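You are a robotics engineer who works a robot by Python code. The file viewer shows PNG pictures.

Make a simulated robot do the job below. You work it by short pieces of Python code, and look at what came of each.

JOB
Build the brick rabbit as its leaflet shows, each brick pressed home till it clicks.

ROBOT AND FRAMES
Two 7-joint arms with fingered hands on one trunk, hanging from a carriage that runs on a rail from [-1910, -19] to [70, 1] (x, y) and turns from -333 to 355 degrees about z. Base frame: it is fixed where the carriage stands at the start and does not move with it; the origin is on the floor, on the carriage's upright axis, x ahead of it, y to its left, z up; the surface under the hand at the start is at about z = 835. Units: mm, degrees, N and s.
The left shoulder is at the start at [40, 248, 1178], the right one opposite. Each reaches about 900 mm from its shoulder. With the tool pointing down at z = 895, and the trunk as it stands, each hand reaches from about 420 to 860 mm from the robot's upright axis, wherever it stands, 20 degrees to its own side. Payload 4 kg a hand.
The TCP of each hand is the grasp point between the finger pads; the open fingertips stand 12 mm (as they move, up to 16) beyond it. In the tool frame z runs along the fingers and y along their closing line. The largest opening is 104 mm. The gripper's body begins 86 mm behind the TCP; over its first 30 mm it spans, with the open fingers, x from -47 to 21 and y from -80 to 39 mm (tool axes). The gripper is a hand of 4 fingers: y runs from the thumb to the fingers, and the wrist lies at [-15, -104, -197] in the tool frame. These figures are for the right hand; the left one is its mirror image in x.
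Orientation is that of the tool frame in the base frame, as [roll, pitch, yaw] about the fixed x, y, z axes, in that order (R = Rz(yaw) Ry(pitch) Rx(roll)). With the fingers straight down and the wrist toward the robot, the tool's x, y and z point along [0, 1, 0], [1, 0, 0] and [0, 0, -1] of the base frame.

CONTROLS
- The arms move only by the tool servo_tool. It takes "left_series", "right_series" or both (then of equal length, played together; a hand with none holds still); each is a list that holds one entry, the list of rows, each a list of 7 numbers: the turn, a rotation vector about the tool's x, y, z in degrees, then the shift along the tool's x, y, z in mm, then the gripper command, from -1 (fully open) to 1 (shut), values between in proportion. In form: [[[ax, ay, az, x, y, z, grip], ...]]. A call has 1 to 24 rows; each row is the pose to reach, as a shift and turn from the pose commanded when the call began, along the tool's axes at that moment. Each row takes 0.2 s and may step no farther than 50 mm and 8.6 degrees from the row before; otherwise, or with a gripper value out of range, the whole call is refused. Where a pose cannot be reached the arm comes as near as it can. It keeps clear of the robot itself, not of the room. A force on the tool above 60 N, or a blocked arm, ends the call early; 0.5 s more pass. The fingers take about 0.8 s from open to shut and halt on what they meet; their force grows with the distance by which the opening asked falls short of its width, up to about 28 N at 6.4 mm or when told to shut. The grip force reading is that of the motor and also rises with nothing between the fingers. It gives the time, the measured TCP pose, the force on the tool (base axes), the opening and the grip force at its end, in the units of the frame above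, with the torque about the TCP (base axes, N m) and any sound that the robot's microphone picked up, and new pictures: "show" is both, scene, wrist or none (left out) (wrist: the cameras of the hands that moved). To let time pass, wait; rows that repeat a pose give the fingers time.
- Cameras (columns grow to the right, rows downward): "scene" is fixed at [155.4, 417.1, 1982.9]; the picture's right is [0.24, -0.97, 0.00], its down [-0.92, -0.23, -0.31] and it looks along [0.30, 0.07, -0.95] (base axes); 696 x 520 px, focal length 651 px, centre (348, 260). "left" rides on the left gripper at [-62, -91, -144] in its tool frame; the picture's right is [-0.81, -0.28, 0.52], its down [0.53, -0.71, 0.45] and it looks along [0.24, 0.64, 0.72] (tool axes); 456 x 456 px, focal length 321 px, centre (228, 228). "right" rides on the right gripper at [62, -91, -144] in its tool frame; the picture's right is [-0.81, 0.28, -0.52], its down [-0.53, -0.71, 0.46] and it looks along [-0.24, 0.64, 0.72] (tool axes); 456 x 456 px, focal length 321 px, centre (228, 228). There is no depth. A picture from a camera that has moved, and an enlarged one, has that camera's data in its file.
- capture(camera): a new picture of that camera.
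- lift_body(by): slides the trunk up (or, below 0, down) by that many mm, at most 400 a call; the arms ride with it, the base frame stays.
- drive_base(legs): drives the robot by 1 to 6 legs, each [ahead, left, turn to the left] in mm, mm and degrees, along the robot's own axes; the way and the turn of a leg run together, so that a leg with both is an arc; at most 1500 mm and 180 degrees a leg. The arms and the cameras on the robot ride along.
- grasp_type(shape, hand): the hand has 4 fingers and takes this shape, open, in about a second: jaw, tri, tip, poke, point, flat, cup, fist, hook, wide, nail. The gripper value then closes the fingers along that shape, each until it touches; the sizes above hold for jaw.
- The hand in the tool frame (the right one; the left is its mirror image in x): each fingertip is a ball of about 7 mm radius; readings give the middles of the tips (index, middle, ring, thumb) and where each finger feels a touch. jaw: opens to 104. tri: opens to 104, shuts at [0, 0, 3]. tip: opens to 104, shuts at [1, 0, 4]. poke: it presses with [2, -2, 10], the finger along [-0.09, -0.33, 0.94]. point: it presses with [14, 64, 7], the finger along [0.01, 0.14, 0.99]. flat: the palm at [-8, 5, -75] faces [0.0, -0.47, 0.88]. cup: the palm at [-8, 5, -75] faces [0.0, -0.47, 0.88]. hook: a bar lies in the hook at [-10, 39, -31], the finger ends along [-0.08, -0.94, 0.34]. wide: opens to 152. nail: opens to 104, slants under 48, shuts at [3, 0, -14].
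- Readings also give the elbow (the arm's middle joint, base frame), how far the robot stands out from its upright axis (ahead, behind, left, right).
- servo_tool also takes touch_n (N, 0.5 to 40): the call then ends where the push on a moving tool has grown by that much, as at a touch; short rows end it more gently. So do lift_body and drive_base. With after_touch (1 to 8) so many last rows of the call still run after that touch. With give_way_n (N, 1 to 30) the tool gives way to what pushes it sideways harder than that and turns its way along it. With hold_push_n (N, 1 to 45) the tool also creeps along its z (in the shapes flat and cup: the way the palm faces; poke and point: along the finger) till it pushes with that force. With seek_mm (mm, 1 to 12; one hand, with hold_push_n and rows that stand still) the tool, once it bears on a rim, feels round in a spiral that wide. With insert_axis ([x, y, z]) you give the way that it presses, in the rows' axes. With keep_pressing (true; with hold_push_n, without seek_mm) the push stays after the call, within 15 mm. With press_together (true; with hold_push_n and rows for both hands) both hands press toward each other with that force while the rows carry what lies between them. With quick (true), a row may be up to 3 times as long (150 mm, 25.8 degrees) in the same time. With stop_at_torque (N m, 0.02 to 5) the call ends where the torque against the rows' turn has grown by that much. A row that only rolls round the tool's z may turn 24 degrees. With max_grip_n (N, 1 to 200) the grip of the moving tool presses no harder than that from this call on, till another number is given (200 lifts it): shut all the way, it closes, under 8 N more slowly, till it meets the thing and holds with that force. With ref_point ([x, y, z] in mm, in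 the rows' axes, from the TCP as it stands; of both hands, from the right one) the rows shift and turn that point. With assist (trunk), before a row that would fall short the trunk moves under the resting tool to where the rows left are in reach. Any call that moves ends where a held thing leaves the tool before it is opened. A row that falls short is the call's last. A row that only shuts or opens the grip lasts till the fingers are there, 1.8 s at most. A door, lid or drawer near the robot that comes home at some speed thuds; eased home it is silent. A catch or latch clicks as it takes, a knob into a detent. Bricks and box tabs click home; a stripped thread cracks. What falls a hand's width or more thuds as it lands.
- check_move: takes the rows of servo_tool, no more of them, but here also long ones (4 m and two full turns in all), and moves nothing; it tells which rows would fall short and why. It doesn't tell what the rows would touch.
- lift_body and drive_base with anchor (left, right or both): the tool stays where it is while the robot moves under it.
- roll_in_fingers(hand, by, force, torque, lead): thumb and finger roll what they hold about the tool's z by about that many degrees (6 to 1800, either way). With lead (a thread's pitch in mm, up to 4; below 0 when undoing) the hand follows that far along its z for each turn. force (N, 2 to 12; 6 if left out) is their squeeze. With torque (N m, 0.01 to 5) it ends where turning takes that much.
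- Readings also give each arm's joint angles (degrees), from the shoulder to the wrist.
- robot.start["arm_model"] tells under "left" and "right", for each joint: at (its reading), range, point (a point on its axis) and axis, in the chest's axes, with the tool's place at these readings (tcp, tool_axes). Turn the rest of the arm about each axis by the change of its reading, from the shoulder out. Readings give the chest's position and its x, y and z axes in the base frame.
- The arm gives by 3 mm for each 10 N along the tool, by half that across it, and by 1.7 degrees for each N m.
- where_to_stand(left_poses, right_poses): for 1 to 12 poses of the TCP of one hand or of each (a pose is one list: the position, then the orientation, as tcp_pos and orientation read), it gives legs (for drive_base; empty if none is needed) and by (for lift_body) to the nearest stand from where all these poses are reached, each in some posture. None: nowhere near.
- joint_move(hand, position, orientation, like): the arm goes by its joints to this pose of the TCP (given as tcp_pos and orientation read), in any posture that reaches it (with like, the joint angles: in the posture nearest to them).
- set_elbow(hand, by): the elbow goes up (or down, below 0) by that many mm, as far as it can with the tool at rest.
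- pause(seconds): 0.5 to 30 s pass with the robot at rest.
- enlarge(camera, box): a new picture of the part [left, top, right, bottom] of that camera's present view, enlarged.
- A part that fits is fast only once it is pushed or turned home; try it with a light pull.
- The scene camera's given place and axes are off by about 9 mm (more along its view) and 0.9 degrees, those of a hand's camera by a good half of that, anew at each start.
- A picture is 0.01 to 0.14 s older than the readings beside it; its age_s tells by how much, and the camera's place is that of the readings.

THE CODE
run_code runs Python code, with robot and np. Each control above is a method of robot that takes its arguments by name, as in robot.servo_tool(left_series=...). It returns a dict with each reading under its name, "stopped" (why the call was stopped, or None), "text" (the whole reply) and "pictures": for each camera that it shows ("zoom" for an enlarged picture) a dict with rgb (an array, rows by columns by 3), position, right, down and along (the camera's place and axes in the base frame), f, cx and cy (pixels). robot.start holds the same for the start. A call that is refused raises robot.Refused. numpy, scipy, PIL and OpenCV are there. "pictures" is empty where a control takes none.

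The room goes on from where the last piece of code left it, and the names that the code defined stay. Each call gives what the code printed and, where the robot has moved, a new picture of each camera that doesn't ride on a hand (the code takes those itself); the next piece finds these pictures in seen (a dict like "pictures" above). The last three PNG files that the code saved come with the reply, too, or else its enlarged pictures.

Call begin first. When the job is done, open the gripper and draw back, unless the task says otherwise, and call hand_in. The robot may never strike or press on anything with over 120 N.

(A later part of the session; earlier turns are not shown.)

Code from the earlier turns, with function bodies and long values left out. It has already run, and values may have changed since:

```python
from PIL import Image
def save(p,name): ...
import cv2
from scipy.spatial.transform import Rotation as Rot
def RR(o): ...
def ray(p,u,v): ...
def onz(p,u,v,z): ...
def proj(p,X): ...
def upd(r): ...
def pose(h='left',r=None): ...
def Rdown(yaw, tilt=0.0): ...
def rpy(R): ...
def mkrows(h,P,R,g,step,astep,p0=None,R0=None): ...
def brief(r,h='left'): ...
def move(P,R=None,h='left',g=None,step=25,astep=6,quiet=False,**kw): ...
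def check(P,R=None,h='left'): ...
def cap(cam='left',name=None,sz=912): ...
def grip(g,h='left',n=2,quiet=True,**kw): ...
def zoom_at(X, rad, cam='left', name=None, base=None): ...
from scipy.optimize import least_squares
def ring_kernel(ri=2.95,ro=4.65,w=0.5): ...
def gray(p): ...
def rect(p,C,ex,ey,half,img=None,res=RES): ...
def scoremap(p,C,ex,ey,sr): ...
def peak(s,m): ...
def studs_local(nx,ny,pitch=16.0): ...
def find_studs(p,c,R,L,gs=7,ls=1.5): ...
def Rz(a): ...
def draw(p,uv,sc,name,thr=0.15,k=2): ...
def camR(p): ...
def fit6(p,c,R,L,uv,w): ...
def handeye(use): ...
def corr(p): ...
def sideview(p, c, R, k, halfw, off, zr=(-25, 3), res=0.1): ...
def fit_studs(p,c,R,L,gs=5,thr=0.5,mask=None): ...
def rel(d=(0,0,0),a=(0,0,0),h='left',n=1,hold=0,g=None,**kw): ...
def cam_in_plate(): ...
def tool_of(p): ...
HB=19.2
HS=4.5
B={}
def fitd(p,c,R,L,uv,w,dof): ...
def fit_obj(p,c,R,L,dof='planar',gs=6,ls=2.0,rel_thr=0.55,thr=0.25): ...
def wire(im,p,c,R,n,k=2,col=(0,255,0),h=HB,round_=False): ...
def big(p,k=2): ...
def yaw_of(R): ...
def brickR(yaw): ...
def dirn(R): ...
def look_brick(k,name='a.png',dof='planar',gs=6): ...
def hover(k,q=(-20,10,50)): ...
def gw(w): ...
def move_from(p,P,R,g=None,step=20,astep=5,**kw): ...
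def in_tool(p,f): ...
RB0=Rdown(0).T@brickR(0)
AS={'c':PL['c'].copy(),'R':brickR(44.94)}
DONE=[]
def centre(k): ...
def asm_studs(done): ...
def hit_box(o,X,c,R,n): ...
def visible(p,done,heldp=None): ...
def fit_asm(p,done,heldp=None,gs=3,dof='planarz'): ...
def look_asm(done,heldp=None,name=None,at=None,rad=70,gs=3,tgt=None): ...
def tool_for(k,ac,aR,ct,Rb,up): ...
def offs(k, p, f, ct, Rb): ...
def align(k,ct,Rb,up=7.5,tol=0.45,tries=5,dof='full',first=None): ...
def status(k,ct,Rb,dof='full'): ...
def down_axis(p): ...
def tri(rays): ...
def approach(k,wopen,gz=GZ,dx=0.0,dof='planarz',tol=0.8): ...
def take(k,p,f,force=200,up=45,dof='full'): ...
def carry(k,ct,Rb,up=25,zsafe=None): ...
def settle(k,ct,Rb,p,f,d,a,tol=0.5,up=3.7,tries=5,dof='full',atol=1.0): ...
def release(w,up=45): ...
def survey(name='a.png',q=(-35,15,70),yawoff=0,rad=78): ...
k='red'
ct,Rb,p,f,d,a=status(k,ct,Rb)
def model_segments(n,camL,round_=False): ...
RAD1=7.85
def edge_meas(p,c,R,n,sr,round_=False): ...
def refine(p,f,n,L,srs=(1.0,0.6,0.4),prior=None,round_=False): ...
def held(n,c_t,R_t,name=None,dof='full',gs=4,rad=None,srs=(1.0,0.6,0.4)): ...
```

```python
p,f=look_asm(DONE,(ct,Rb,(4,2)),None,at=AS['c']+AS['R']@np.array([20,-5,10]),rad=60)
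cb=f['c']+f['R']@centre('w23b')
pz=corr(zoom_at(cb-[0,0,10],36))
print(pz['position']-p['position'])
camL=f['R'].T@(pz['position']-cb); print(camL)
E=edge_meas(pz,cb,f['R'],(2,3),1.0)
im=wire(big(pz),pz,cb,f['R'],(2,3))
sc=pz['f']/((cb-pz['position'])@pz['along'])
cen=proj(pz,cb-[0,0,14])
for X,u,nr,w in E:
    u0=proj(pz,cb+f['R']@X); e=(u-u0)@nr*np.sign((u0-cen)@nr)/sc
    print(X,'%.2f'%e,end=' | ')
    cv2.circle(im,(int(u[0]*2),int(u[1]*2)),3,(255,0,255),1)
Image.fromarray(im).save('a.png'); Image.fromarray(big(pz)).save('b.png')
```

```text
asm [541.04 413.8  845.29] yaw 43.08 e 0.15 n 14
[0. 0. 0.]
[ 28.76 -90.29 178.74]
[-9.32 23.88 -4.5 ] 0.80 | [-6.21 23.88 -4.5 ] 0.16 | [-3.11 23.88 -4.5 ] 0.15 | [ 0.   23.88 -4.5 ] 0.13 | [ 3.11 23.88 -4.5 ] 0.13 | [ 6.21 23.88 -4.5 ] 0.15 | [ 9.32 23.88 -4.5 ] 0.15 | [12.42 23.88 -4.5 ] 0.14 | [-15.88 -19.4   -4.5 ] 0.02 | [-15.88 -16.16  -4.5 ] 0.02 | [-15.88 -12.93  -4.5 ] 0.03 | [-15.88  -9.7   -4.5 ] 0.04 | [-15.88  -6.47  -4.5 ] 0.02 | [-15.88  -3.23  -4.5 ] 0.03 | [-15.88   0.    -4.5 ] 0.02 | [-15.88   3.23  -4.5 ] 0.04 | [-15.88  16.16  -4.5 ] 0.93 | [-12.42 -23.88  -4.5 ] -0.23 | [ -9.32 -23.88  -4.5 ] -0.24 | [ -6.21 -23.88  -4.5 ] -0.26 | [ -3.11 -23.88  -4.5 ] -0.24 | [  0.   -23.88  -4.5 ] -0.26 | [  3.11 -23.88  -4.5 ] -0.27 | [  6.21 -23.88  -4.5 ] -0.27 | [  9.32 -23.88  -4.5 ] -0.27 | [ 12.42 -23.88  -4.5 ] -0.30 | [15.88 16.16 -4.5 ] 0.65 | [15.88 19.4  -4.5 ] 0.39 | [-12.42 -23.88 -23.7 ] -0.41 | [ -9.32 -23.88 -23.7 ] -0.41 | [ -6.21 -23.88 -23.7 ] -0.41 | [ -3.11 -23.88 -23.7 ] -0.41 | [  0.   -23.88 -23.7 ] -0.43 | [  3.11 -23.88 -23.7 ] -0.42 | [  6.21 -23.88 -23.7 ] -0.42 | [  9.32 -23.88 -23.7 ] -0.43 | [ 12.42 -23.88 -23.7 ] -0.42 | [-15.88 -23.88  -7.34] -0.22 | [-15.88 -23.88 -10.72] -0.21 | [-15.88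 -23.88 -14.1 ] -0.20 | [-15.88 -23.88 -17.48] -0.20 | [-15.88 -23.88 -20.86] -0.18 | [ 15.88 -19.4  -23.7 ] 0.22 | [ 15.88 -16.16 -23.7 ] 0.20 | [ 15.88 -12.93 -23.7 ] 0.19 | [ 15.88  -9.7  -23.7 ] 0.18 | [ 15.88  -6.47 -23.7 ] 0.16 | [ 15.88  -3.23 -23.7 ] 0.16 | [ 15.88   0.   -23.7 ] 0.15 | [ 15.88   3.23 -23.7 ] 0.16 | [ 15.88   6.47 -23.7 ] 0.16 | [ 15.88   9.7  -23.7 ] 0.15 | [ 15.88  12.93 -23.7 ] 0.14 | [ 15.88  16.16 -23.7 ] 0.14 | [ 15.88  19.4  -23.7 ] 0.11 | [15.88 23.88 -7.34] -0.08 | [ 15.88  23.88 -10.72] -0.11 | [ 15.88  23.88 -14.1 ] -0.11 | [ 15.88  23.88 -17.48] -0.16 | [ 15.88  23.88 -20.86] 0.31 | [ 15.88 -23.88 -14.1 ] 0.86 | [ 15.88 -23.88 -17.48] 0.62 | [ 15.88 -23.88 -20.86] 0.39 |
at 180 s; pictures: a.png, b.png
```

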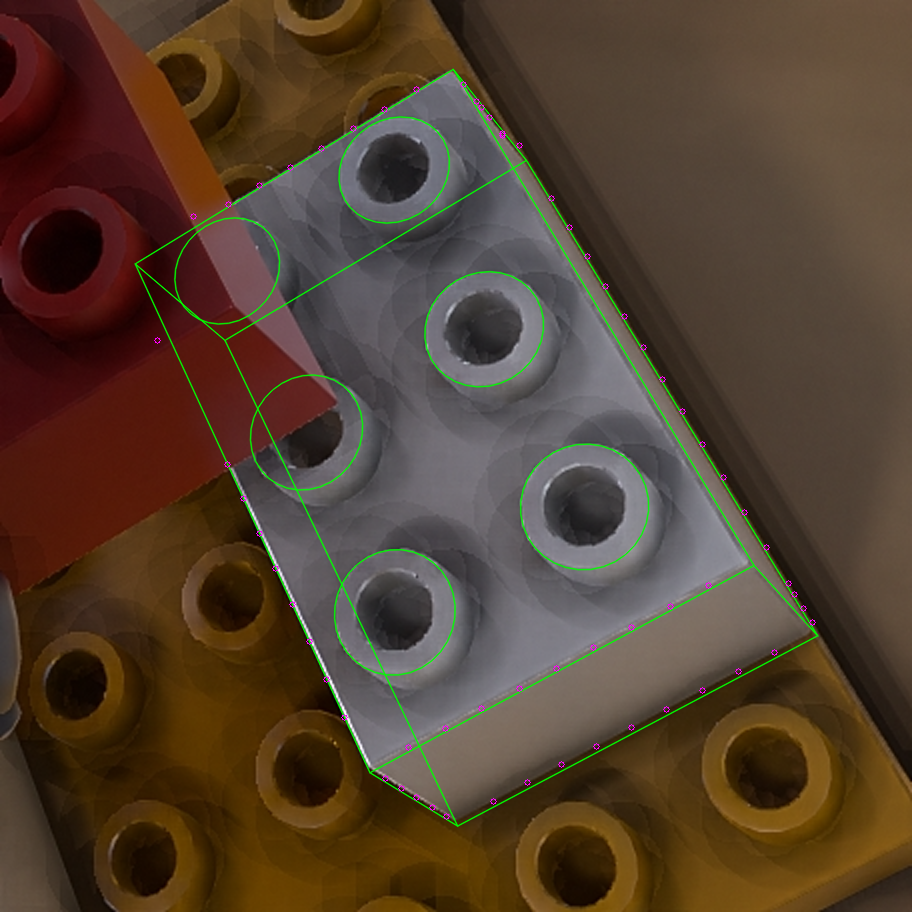

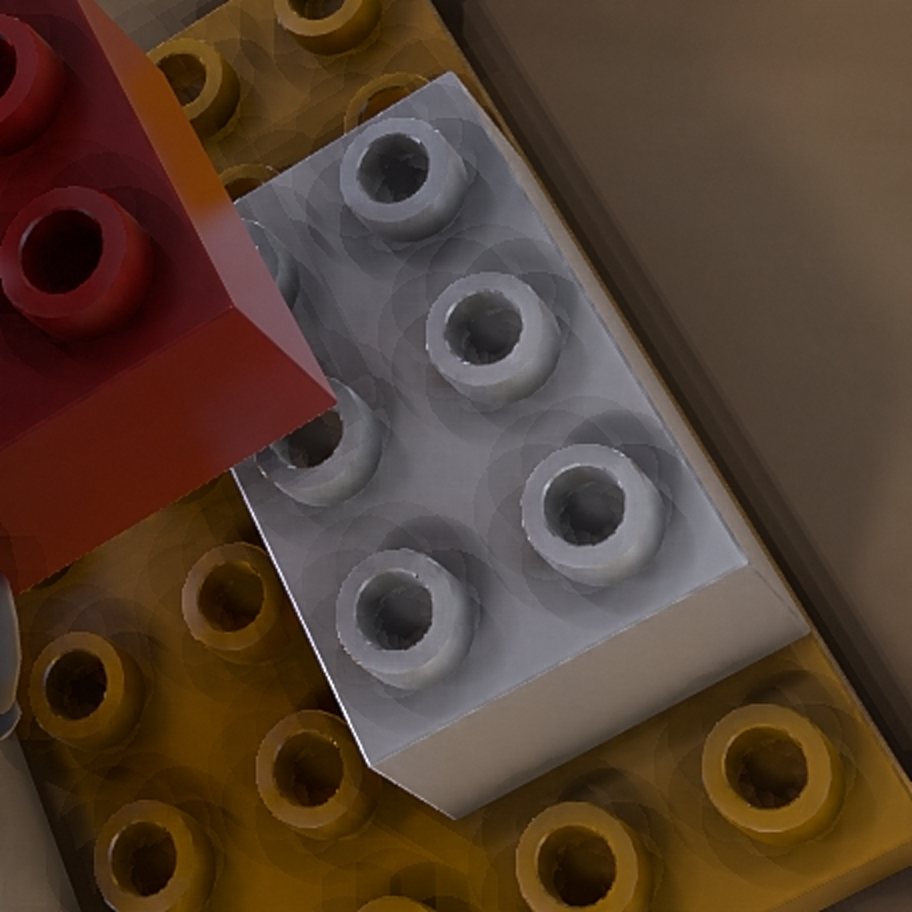

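```python
HS=4.1
import inspect
_ms=model_segments
def model_segments(n,camL,round_=False):
    out=[]
    for X,w in _ms(n,camL,round_):
        X=X.copy()
        if not round_:
            X[:,0]*= (n[0]*8-.22)/(n[0]*8-.12); X[:,1]*=(n[1]*8-.22)/(n[1]*8-.12)
        X[:,2]=np.maximum(X[:,2],-HS-HB+0.4); out.append((X,w))
    return out
ct2,Rb2=held((4,2),ct,Rb,'c.png')
ct,Rb,p,f=align(k,ct2,Rb2,up=6.5,tol=0.7,tries=3)
r=rel(down_axis(p)*6,n=6,touch_n=4); brief(r)
ct,Rb,p,f,d,a=status(k,ct,Rb)
```

```text
held [ 0.43 -1.5  -8.11] tilt [ 0.39  0.45 -2.13] e 0.04 edge 0.28/52 [0.   0.   0.3  0.51 0.93 1.07 1.08 0.96]
held [ 0.45 -1.43 -8.03] tilt [ 0.33  0.4  -2.05] e 0.06 edge 0.30/51 [0.   0.   0.29 0.48 0.92 1.09 1.07 0.9 ]
asm [541.06 413.81 845.26] yaw 43.09 e 0.13 n 15
  off [-0.96 -2.38 24.31] ang [0.24 0.9  1.06]
held [ 0.52 -1.61 -8.2 ] tilt [ 0.48  0.44 -1.49] e 0.10 edge 0.21/51 [0.   0.   0.3  0.5  0.95 1.05 1.07 0.89]
asm [539.9  413.62 846.46] yaw 43.20 e 0.13 n 13
  off [-0.79  1.66  6.96] ang [-0.44  0.03 -0.52]
held [ 0.61 -1.55 -8.11] tilt [ 0.44  0.36 -1.23] e 0.03 edge 0.17/52 [0.   0.   0.32 0.53 0.89 1.06 1.08 0.93]
asm [540.12 414.94 846.48] yaw 43.14 e 0.20 n 14
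  off [ 0.65 -0.11  5.55] ang [ 0.04 -0.35 -0.25]
t=183.2 pos=[542.4, 415.7, 879.3] ori=[179.5, 0.7, 131.8] F=[-0.7, -0.9, -0.2] T=[-0.02, 0.02, 0.03] w=22.1 gf=28.0 stop=stopped in row 6 (left hand): the force on the tool changed by as much as was asked; the commanded pose now lies on the row's line, as far along as the tool got | left_touch: [[-8.9, 15.9, 3.6], [9.3, 14.7, 3.7], -, [0.5, -17.1, 2.3]] | left joints allow a turn about the tool's z of: [230.0, -100.0] | stopped in row 6 (left hand): the force on the tool changed by as much as was asked; the commanded pose now lies on the row's line, as far along as the tool got
held [ 0.61 -1.55 -8.17] tilt [ 0.55  0.62 -1.12] e 0.09 edge 0.17/58 [0.   0.01 0.28 0.57 0.88 1.03 0.98 0.9 ]
asm [540.52 413.88 846.49] yaw 42.77 e 0.22 n 14
  off [-0.03 -0.01  3.02] ang [-0.01 -0.07  0.06]
at 183 s; pictures: scene, c.png, b.png, a.png
```

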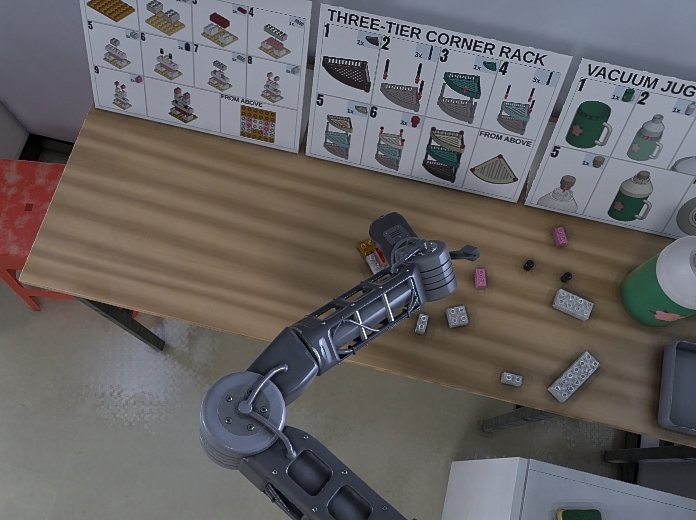

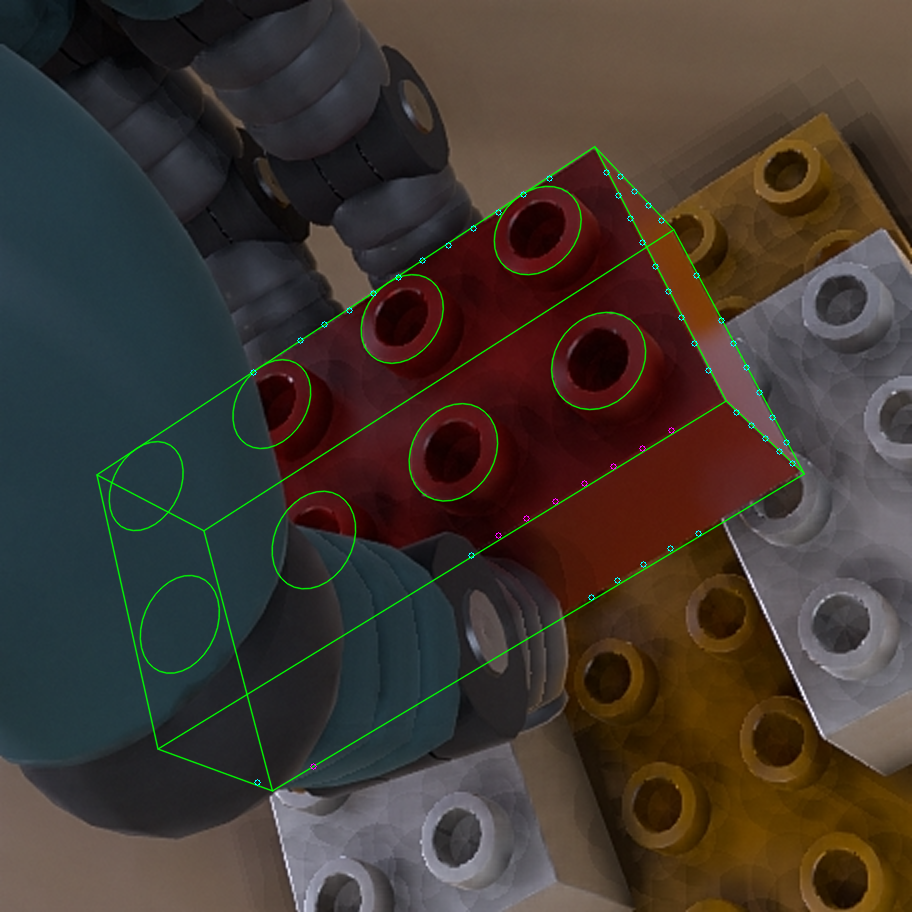

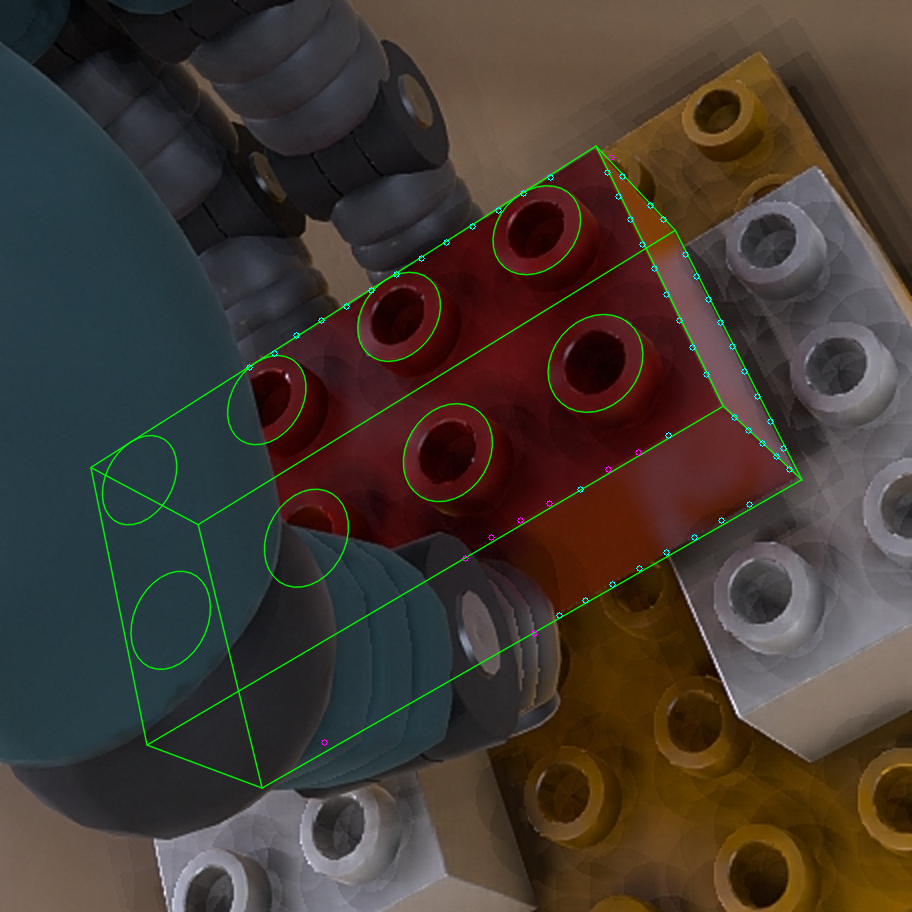

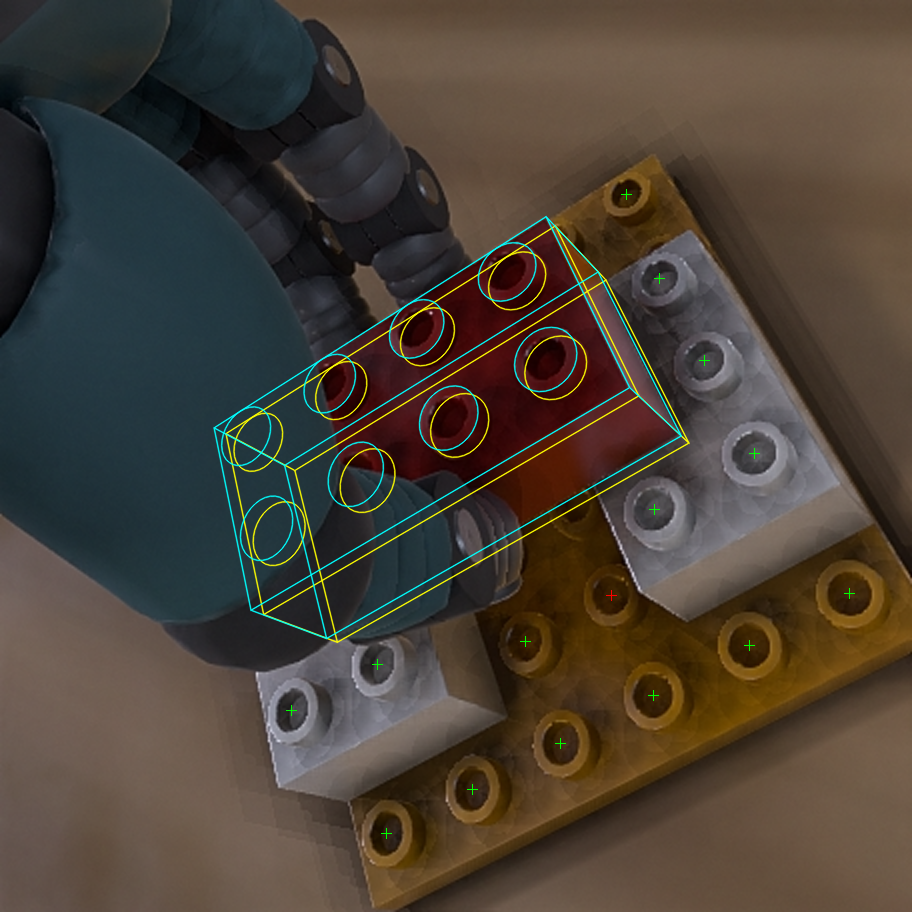

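```python
r=rel(n=10,hold_push_n=22); brief(r)
ct,Rb,p,f,d,a=status(k,ct,Rb)
if 'click' in r['text'] and d[2]<0.8:
    AS['c'][:2]=f['c'][:2]; AS['R']=f['R']
    release(46); DONE.append(k); p,f=survey()
```

```text
t=185.4 pos=[546.2, 415.7, 873.8] ori=[179.3, 0.9, 131.6] F=[-5.6, -0.9, 21.1] T=[-0.12, 0.08, 0.11] w=22.9 gf=27.8 stop=None | left_touch: [[-9.2, 13.2, 3.0], [11.0, 13.6, 3.2], -, [1.1, -18.7, 2.9]] | left joints allow a turn about the tool's z of: [220.0, -110.0] | heard: click
held [  1.02  -2.46 -10.07] tilt [ 0.89  0.98 -0.82] e 0.02 edge 0.19/56 [0.   0.   0.25 0.35 0.86 0.99 0.99 0.81]
asm [543.4  414.01 845.07] yaw 42.30 e 0.15 n 13
  off [ 0.03 -0.05 -0.04] ang [-0.04 -0.02  0.06]
F before release [-5.1, -0.4, 21.6]
 eased [0.6, 1.6, 9.0]
t=188.4 pos=[545.3, 416.1, 874.8] ori=[179.3, 0.7, 131.7] F=[-0.2, 0.5, 0.2] T=[-0.01, 0.01, -0.02] w=46.4 gf=0.1 stop=None | left joints allow a turn about the tool's z of: [220.0, -100.0]
t=189.8 pos=[544.1, 415.4, 915.9] ori=[179.3, 0.7, 131.7] F=[0.3, 0.6, -0.1] T=[0.0, 0.0, 0.03] w=46.4 gf=0.0 stop=None | left joints allow a turn about the tool's z of: [230.0, -110.0]
asm [541.67 414.75 845.87] yaw 42.29 e 0.15 n 23
level 0 side -1 height error -0.02
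level 0 side 1 height error -0.0
level 1 side -1 height error [-0. -0.]
level 1 side 1 height error [-0.1 -0.1  0.   0. ]
level 2 side -1 height error [-0.1 -0.  -0.1 -0.1]
level 2 side 1 height error [-0.1 -0.1 -0.2 -0.1]
at 192 s; pictures: scene, b.png, a.png
```

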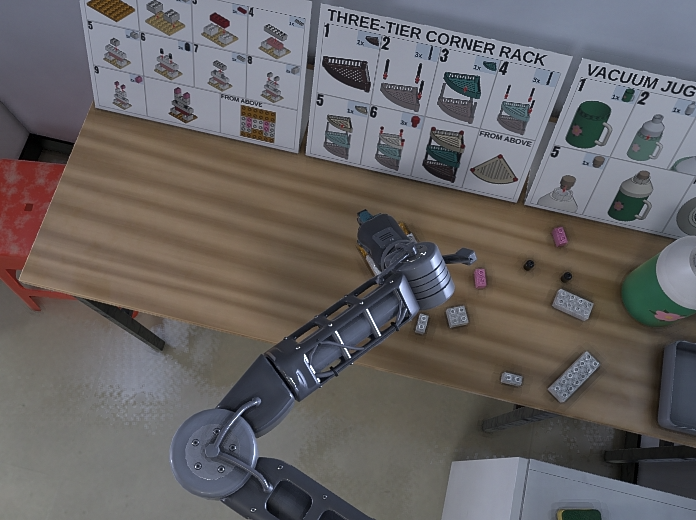

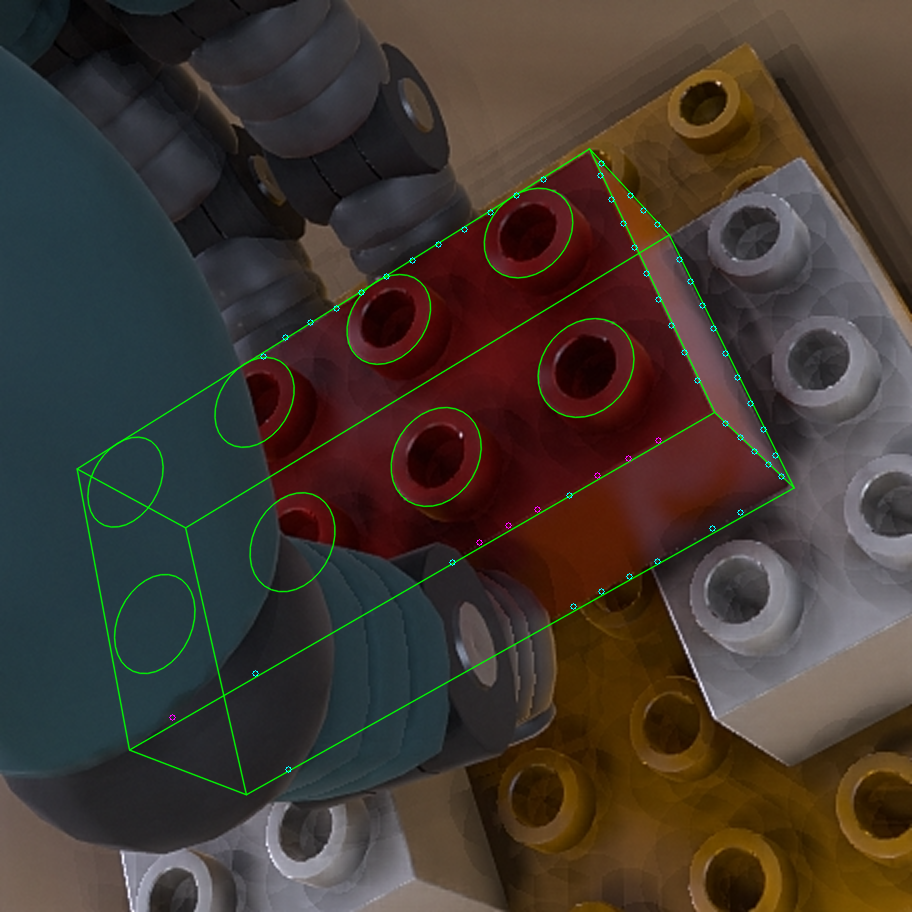

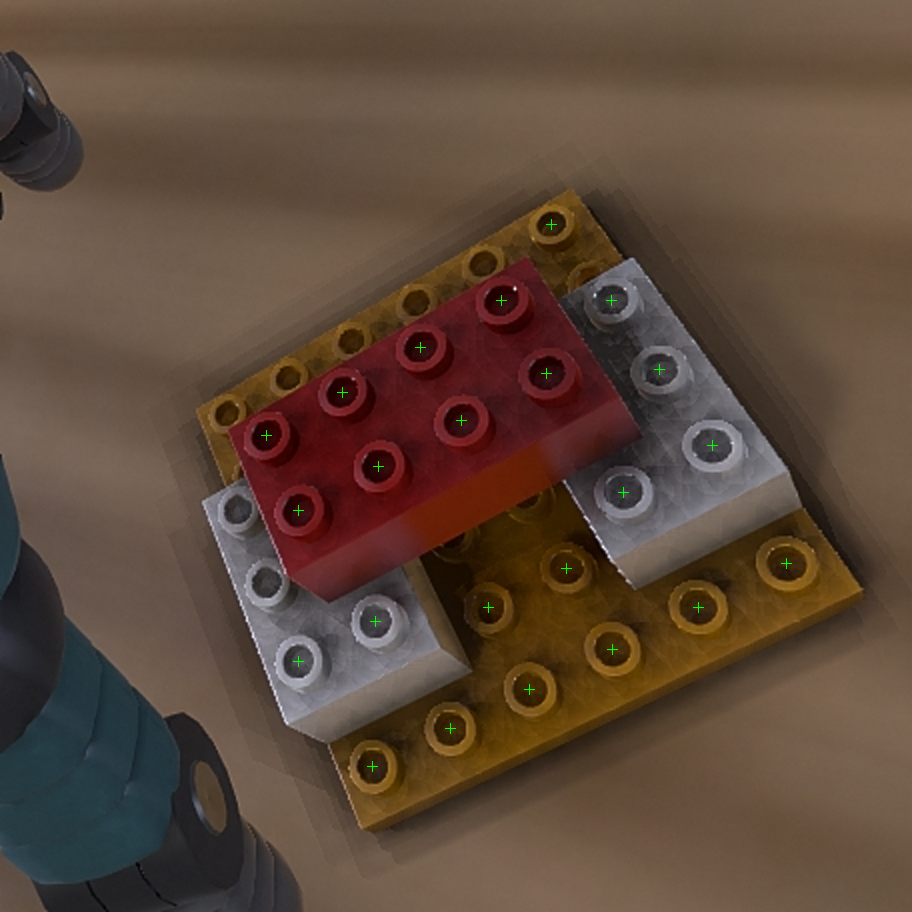

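```python
k='w26'; B[k]['yaw']=58.5; B[k]['c']+=[0,-3,0]
P,R=hover(k); print(P,check(P,R)); print(check(B[k]['c']-[0,0,8],R))
P0,R0=pose(); r=move([450,200,960],Rdown(52)); print(r['left_elbow'],r['left_joint angles'])
print(check(P,R)); print(check(B[k]['c']-[0,0,8],R))
```

```text
[377.56  58.48 908.7 ] every row is in reach
left fingertips at the last pose, as now bent (base frame): [[415.0, 105.0, 906.0], [401.0, 115.0, 905.0], [353.0, 67.0, 965.0], [346.0, 10.0, 907.0]]
every row is in reach
left fingertips at the last pose, as now bent (base frame): [[437.0, 103.0, 848.0], [423.0, 113.0, 847.0], [374.0, 65.0, 907.0], [368.0, 8.0, 849.0]]
t=197.0 pos=[449.0, 201.0, 960.9] ori=[-179.9, -0.4, 142.1] F=[0.3, -0.5, -0.2] T=[0.03, 0.02, -0.04] w=101.4 gf=0.1 stop=None | left joints allow a turn about the tool's z of: [290.0, -50.0]
[280.7, 460.5, 1221.2] [103.7, 46.1, -106.0, 127.2, 66.7, -104.5, 130.4]
every row is in reach
left fingertips at the last pose, as now bent (base frame): [[416.0, 104.0, 905.0], [402.0, 114.0, 904.0], [353.0, 66.0, 964.0], [347.0, 9.0, 906.0]]
every row is in reach
left fingertips at the last pose, as now bent (base frame): [[439.0, 102.0, 847.0], [425.0, 112.0, 846.0], [376.0, 64.0, 906.0], [370.0, 7.0, 848.0]]
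at 197 s; pictures: scene
```

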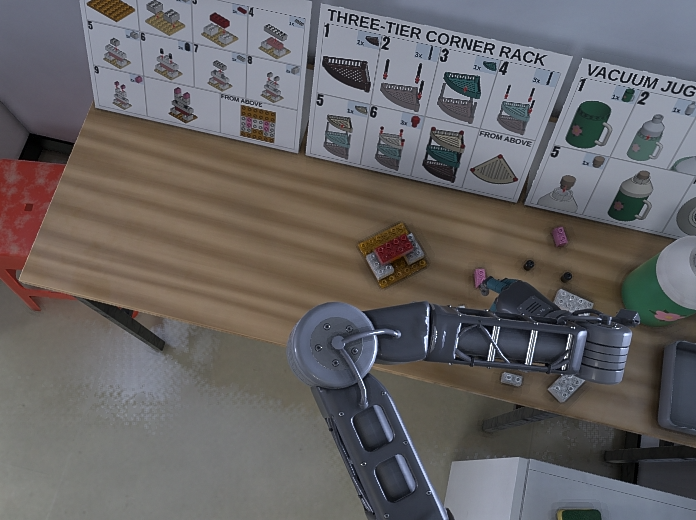

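```python
p,f=approach(k,50,gz=8)
```

```text
t=198.9 pos=[379.4, 58.5, 908.9] ori=[179.9, -0.1, 148.2] F=[0.3, 0.2, 0.0] T=[-0.01, 0.03, 0.01] w=61.7 gf=0.2 stop=None | left joints allow a turn about the tool's z of: [120.0, -10.0]
w26 [400.29  53.73 858.24] yaw 56.71 e 0.08 10 [1.36 0.88 0.96 0.92 0.96 0.74 1.13 0.94 0.5  0.89 1.24 0.93]
t=200.1 pos=[398.0, 57.4, 874.9] ori=[-180.0, -0.1, 146.8] F=[0.0, -0.2, -0.1] T=[-0.01, -0.01, -0.03] w=48.6 gf=0.1 stop=None | left joints allow a turn about the tool's z of: [120.0, -20.0]
w26 [400.06  52.88 859.13] yaw 56.59 e 0.11 7 [0.04 0.   0.   0.59 0.79 0.67 1.13 0.71 0.38 0.7  1.17 0.83]
[-3.36 -2.05 15.87]
t=201.5 pos=[401.8, 53.5, 851.4] ori=[180.0, -0.1, 146.3] F=[-0.7, -0.7, 0.1] T=[-0.02, 0.0, 0.01] w=48.6 gf=0.0 stop=None | left joints allow a turn about the tool's z of: [120.0, -20.0]
w26 [399.54  53.55 858.06] yaw 56.48 e 0.11 5 [0.   0.   0.   0.   0.37 0.31 1.03 0.8  0.3  0.85 1.12 0.81]
[ 1.3  -0.97 -7.89]
w26 [400.28  52.98 859.8 ] yaw 56.53 e 0.05 5 [0.   0.   0.01 0.   0.51 0.35 1.03 0.87 0.32 0.77 1.1  0.81]
[-0.11 -0.8  -8.03]
[359.9, 284.5, 1216.5] [101.0, 11.3, -118.6, 114.9, 75.8, -96.0, 160.8]
at 202 s; pictures: scene, a.png, b.png
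```

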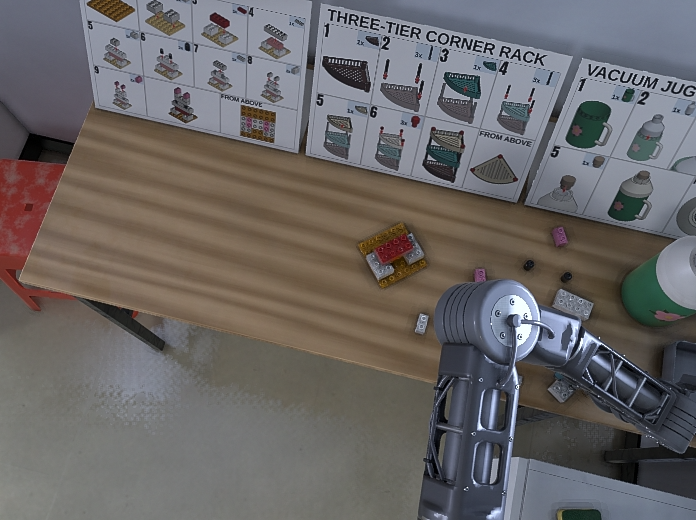

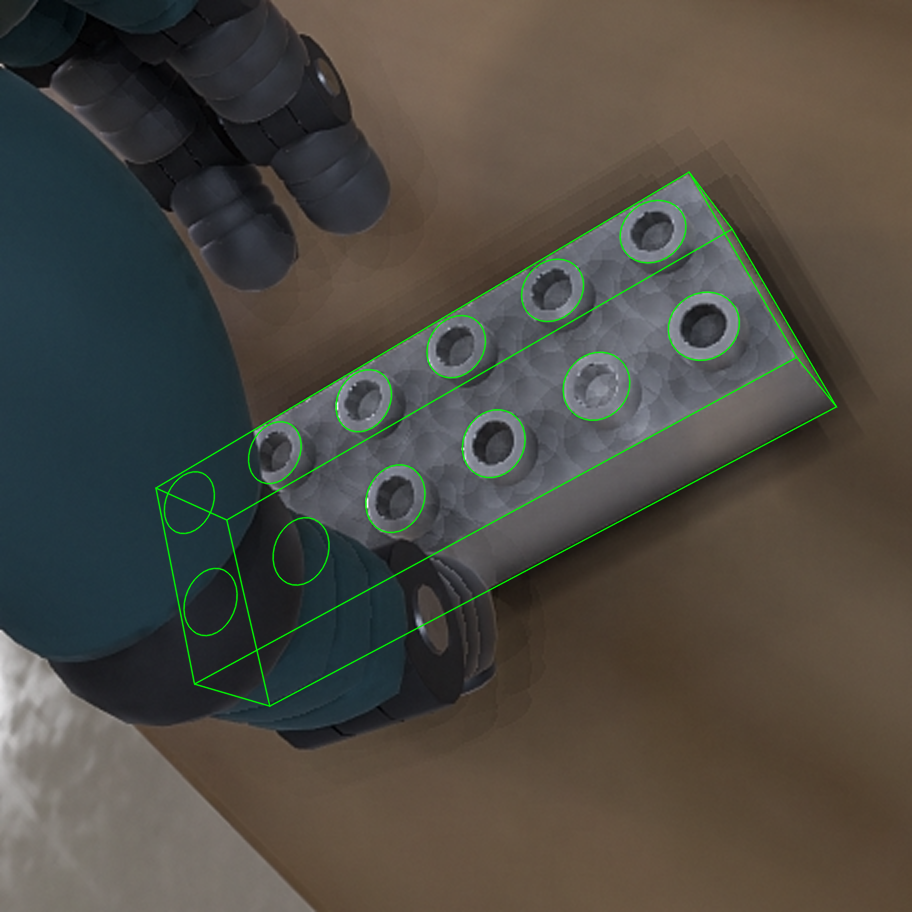

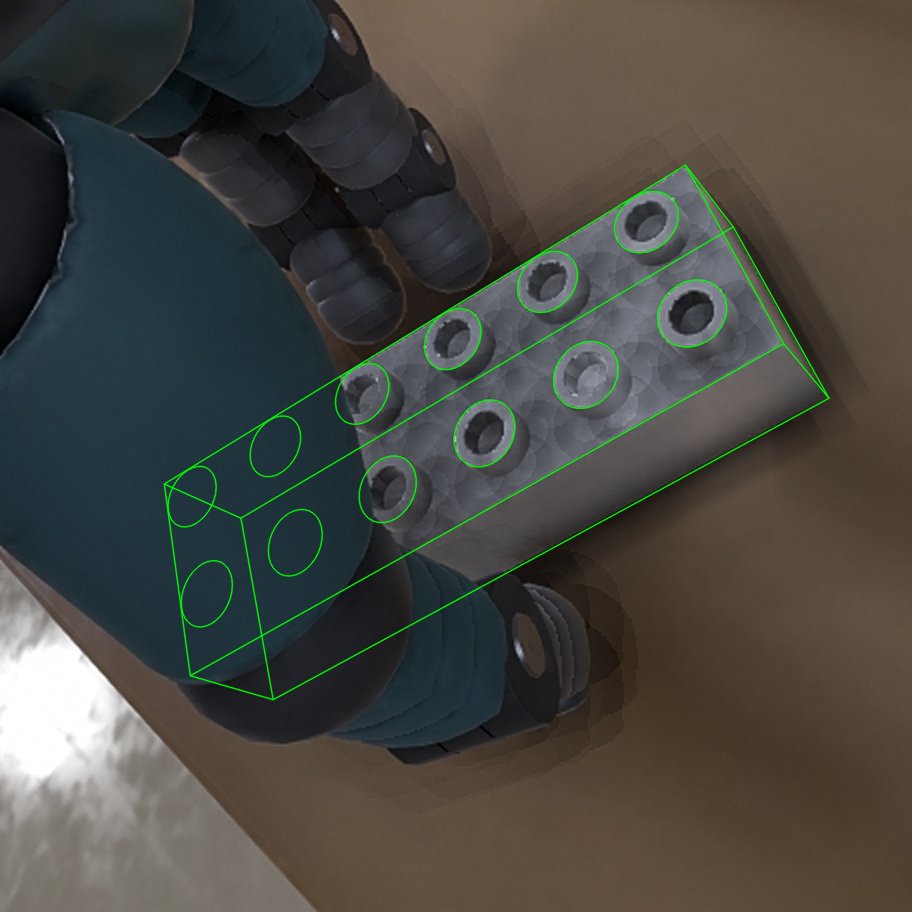

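```python
ct,Rb=take(k,p,f)
carry(k,ct,Rb)
ct,Rb,p,f,d,a=status(k,ct,Rb)
assert np.abs(d[:2]).max()<6 and f['n']>=6
ct,Rb,p,f=align(k,ct,Rb,up=6.5,tol=0.7,tries=3)
r=rel(down_axis(p)*6,n=6,touch_n=4); brief(r)
ct,Rb,p,f,d,a=status(k,ct,Rb)
```

```text
t=203.8 pos=[400.7, 54.3, 851.2] ori=[-179.7, 0.3, 146.9] F=[0.2, 0.0, 0.6] T=[-0.01, -0.02, -0.03] w=23.7 gf=27.8 stop=None | left_touch: [[-8.8, 15.9, 4.0], [7.8, 15.6, 2.8], -, [-0.1, -16.1, 3.1]] | left joints allow a turn about the tool's z of: [120.0, -20.0]
t=205.2 pos=[402.4, 54.7, 898.0] ori=[-179.6, 0.4, 146.8] F=[0.3, 0.3, 0.4] T=[0.0, -0.03, -0.01] w=23.7 gf=27.7 stop=None | left_touch: [[-8.8, 15.6, 4.3], [8.5, 16.2, 2.5], -, [-0.9, -14.6, 2.7]] | left joints allow a turn about the tool's z of: [120.0, -20.0]
held [-0.23 -0.28 -8.48] tilt [0.64 2.35 1.01] e 0.05 edge 0.11/68 [0.   0.   0.   0.01 0.37 0.71 1.1  1.23 1.09 1.11 1.06 1.14]
t=209.7 pos=[543.2, 416.1, 929.6] ori=[179.1, 2.2, 133.2] F=[-1.0, -0.2, 0.0] T=[-0.04, -0.04, 0.03] w=23.7 gf=28.3 stop=None | left_touch: [[-8.0, 15.8, 4.7], [7.6, 16.1, 3.2], -, [-0.5, -16.7, 3.5]] | left joints allow a turn about the tool's z of: [230.0, -110.0]
t=210.4 pos=[541.2, 413.2, 918.3] ori=[179.9, 2.3, 133.1] F=[-0.2, 0.4, -0.5] T=[0.01, 0.0, 0.0] w=23.7 gf=27.8 stop=None | left_touch: [[-8.1, 16.0, 4.0], [8.3, 15.8, 3.6], -, [-0.8, -16.0, 3.1]] | left joints allow a turn about the tool's z of: [230.0, -110.0]
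[162.6, 548.8, 1198.8] [111.0, 71.9, -122.1, 112.7, 52.9, -72.6, 93.5]
held [-0.62 -0.58 -8.57] tilt [0.4  2.71 0.57] e 0.08 edge 0.19/54 [0.   0.   0.   0.   0.32 0.64 0.9  1.15 1.05 0.99 1.09 1.04]
asm [542.08 414.64 845.85] yaw 42.25 e 0.17 n 13
  off [ 0.08 -3.04 23.75] ang [-0.11  0.35  0.34]
held [-0.6  -0.55 -8.56] tilt [0.4  2.77 0.52] e 0.05 edge 0.24/55 [0.   0.   0.01 0.01 0.32 0.67 0.87 1.11 1.03 1.01 1.09 1.04]
asm [542.08 414.64 845.85] yaw 42.25 e 0.17 n 13
  off [ 0.03 -3.01 23.73] ang [-0.12  0.41  0.39]
held [-0.6  -0.56 -8.57] tilt [0.38 2.82 0.51] e 0.07 edge 0.29/58 [0.   0.   0.   0.01 0.31 0.69 0.89 1.11 1.   0.99 1.07 1.07]
asm [541.01 413.32 846.66] yaw 42.29 e 0.11 n 11
  off [1.39 1.26 5.64] ang [ 0.31  0.22 -0.11]
held [-0.62 -0.6  -8.62] tilt [0.39 2.75 0.53] e 0.04 edge 0.26/60 [0.   0.   0.   0.   0.34 0.7  0.87 1.1  1.05 0.95 1.05 1.07]
asm [541.85 413.95 845.31] yaw 42.39 e 0.13 n 11
  off [-0.53 -0.59  5.35] ang [-0.4  -0.04 -0.06]
held [-0.61 -0.63 -8.64] tilt [0.41 2.82 0.5 ] e 0.07 edge 0.28/58 [0.   0.   0.   0.01 0.32 0.69 0.89 1.1  1.01 0.99 1.09 1.06]
asm [541.9  414.29 845.11] yaw 42.26 e 0.14 n 11
  off [-0.33 -0.08  6.85] ang [ 0.06 -0.03  0.22]
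t=214.7 pos=[545.4, 414.4, 899.5] ori=[179.5, 2.8, 133.0] F=[-0.1, 0.7, 0.2] T=[-0.01, 0.0, 0.02] w=23.7 gf=27.9 stop=stopped in row 6 (left hand): the force on the tool changed by as much as was asked; the commanded pose now lies on the row's line, as far along as the tool got | left_touch: [[-7.9, 16.0, 4.5], [7.7, 15.3, 3.6], -, [0.2, -16.4, 2.9]] | left joints allow a turn about the tool's z of: [230.0, -110.0] | stopped in row 6 (left hand): the force on the tool changed by as much as was asked; the commanded pose now lies on the row's line, as far along as the tool got
held [-0.55 -0.61 -8.69] tilt [0.52 2.94 0.75] e 0.06 edge 0.23/54 [0.   0.   0.   0.   0.3  0.65 0.82 1.1  1.01 0.99 1.09 1.02]
asm [542.88 413.75 846.58] yaw 42.29 e 0.12 n 11
  off [ 0.09 -0.11  3.59] ang [-0.05  0.06  0.  ]
at 215 s; pictures: scene, b.png, a.png
```

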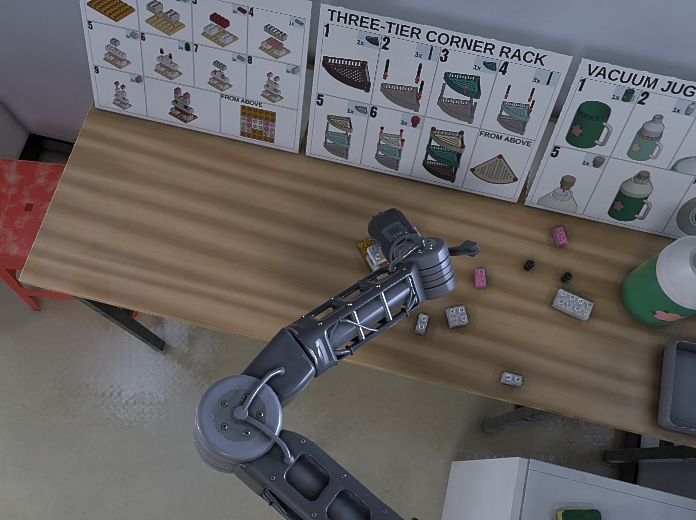

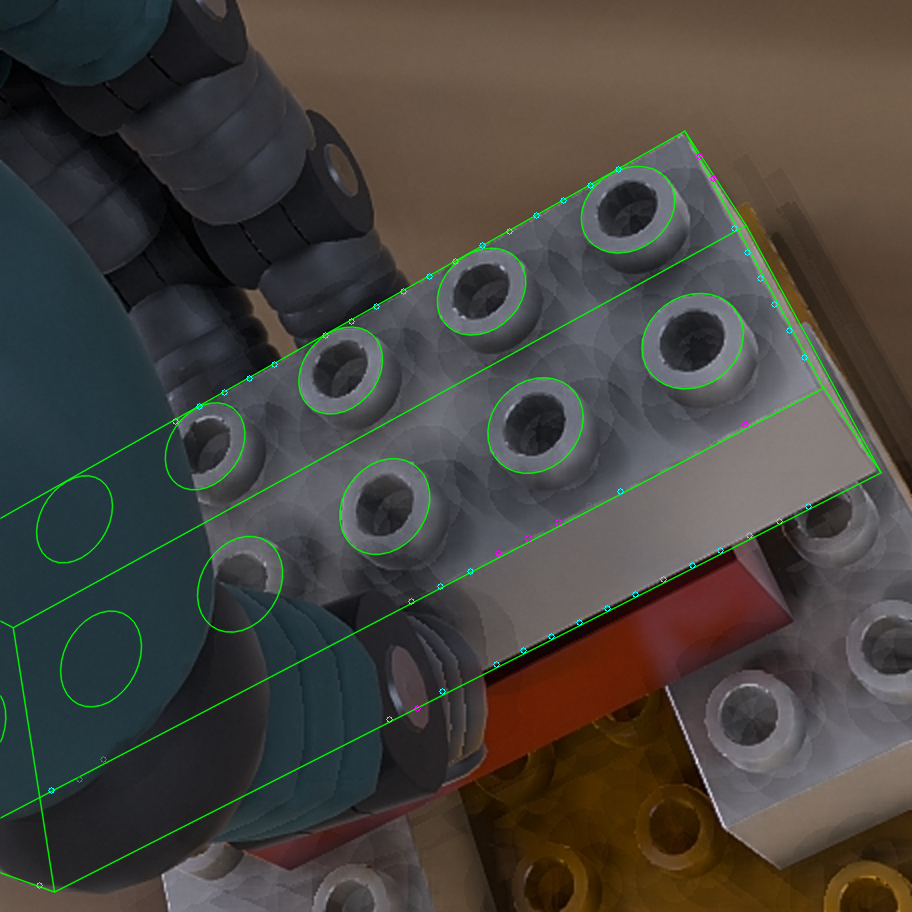

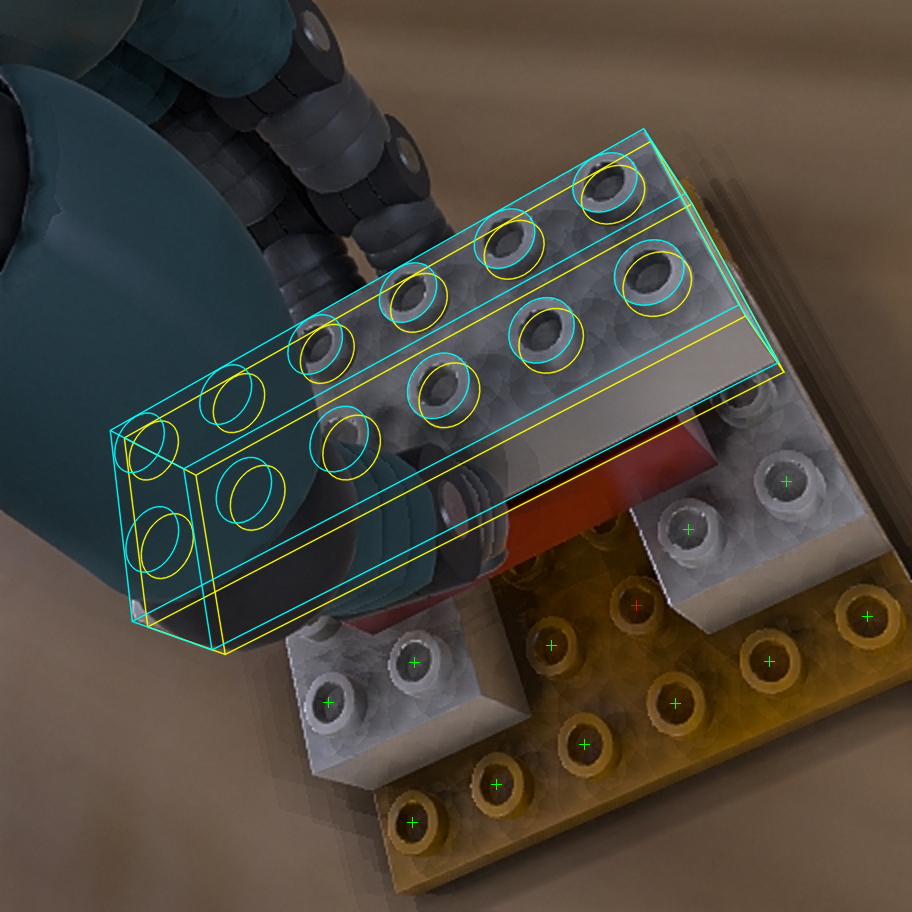

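```python
def press(k,ct,Rb,F=22,n=10):
    r=rel(n=n,hold_push_n=F); brief(r)
    return (r,*status(k,ct,Rb))
r,ct,Rb,p,f,d,a=press(k,ct,Rb,24)
if 'click' in r['text'] and d[2]<0.8:
    AS['c'][:2]=f['c'][:2]; AS['R']=f['R']
    release(46); DONE.append(k); p,f=survey()
```

```text
t=217.1 pos=[547.2, 415.0, 893.0] ori=[179.1, 3.2, 133.1] F=[-6.8, 0.3, 24.4] T=[-0.08, 0.07, 0.08] w=24.4 gf=27.8 stop=None | left_touch: [[-10.0, 14.7, 3.3], [9.6, 14.7, 1.5], -, [-0.2, -16.9, 3.6]] | left joints allow a turn about the tool's z of: [230.0, -110.0] | heard: click
held [ -0.06  -1.7  -10.54] tilt [0.75 3.18 1.36] e 0.08 edge 0.12/66 [0.   0.   0.   0.   0.32 0.47 0.89 1.07 0.99 0.97 1.05 1.08]
asm [544.48 414.33 846.25] yaw 41.81 e 0.12 n 11
  off [0.12 0.08 0.02] ang [ 0.09  0.01 -0.08]
F before release [-6.7, 0.6, 23.6]
 eased [-0.4, 2.6, 10.5]
t=219.9 pos=[546.4, 414.8, 893.0] ori=[179.3, 3.1, 133.0] F=[0.0, -0.4, -0.2] T=[-0.01, 0.0, -0.05] w=47.1 gf=0.1 stop=None | left joints allow a turn about the tool's z of: [230.0, -110.0]
t=221.4 pos=[542.7, 415.0, 933.7] ori=[179.3, 3.1, 133.0] F=[-0.5, 0.8, 0.0] T=[-0.06, 0.01, -0.02] w=47.1 gf=0.1 stop=None | left joints allow a turn about the tool's z of: [230.0, -110.0]
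asm [544.78 412.48 846.96] yaw 40.89 e 0.20 n 24
level 0 side -1 height error 0.0
level 0 side 1 height error 0.0
level 1 side -1 height error [0.2 0. ]
level 1 side 1 height error [-0.   0.1]
level 3 side -1 height error [0.2 0.2 0.1 0.2 0.1 0.1]
level 3 side 1 height error [0.1 0.1 0.  0.  0.  0. ]
at 222 s; pictures: scene, b.png, a.png
```

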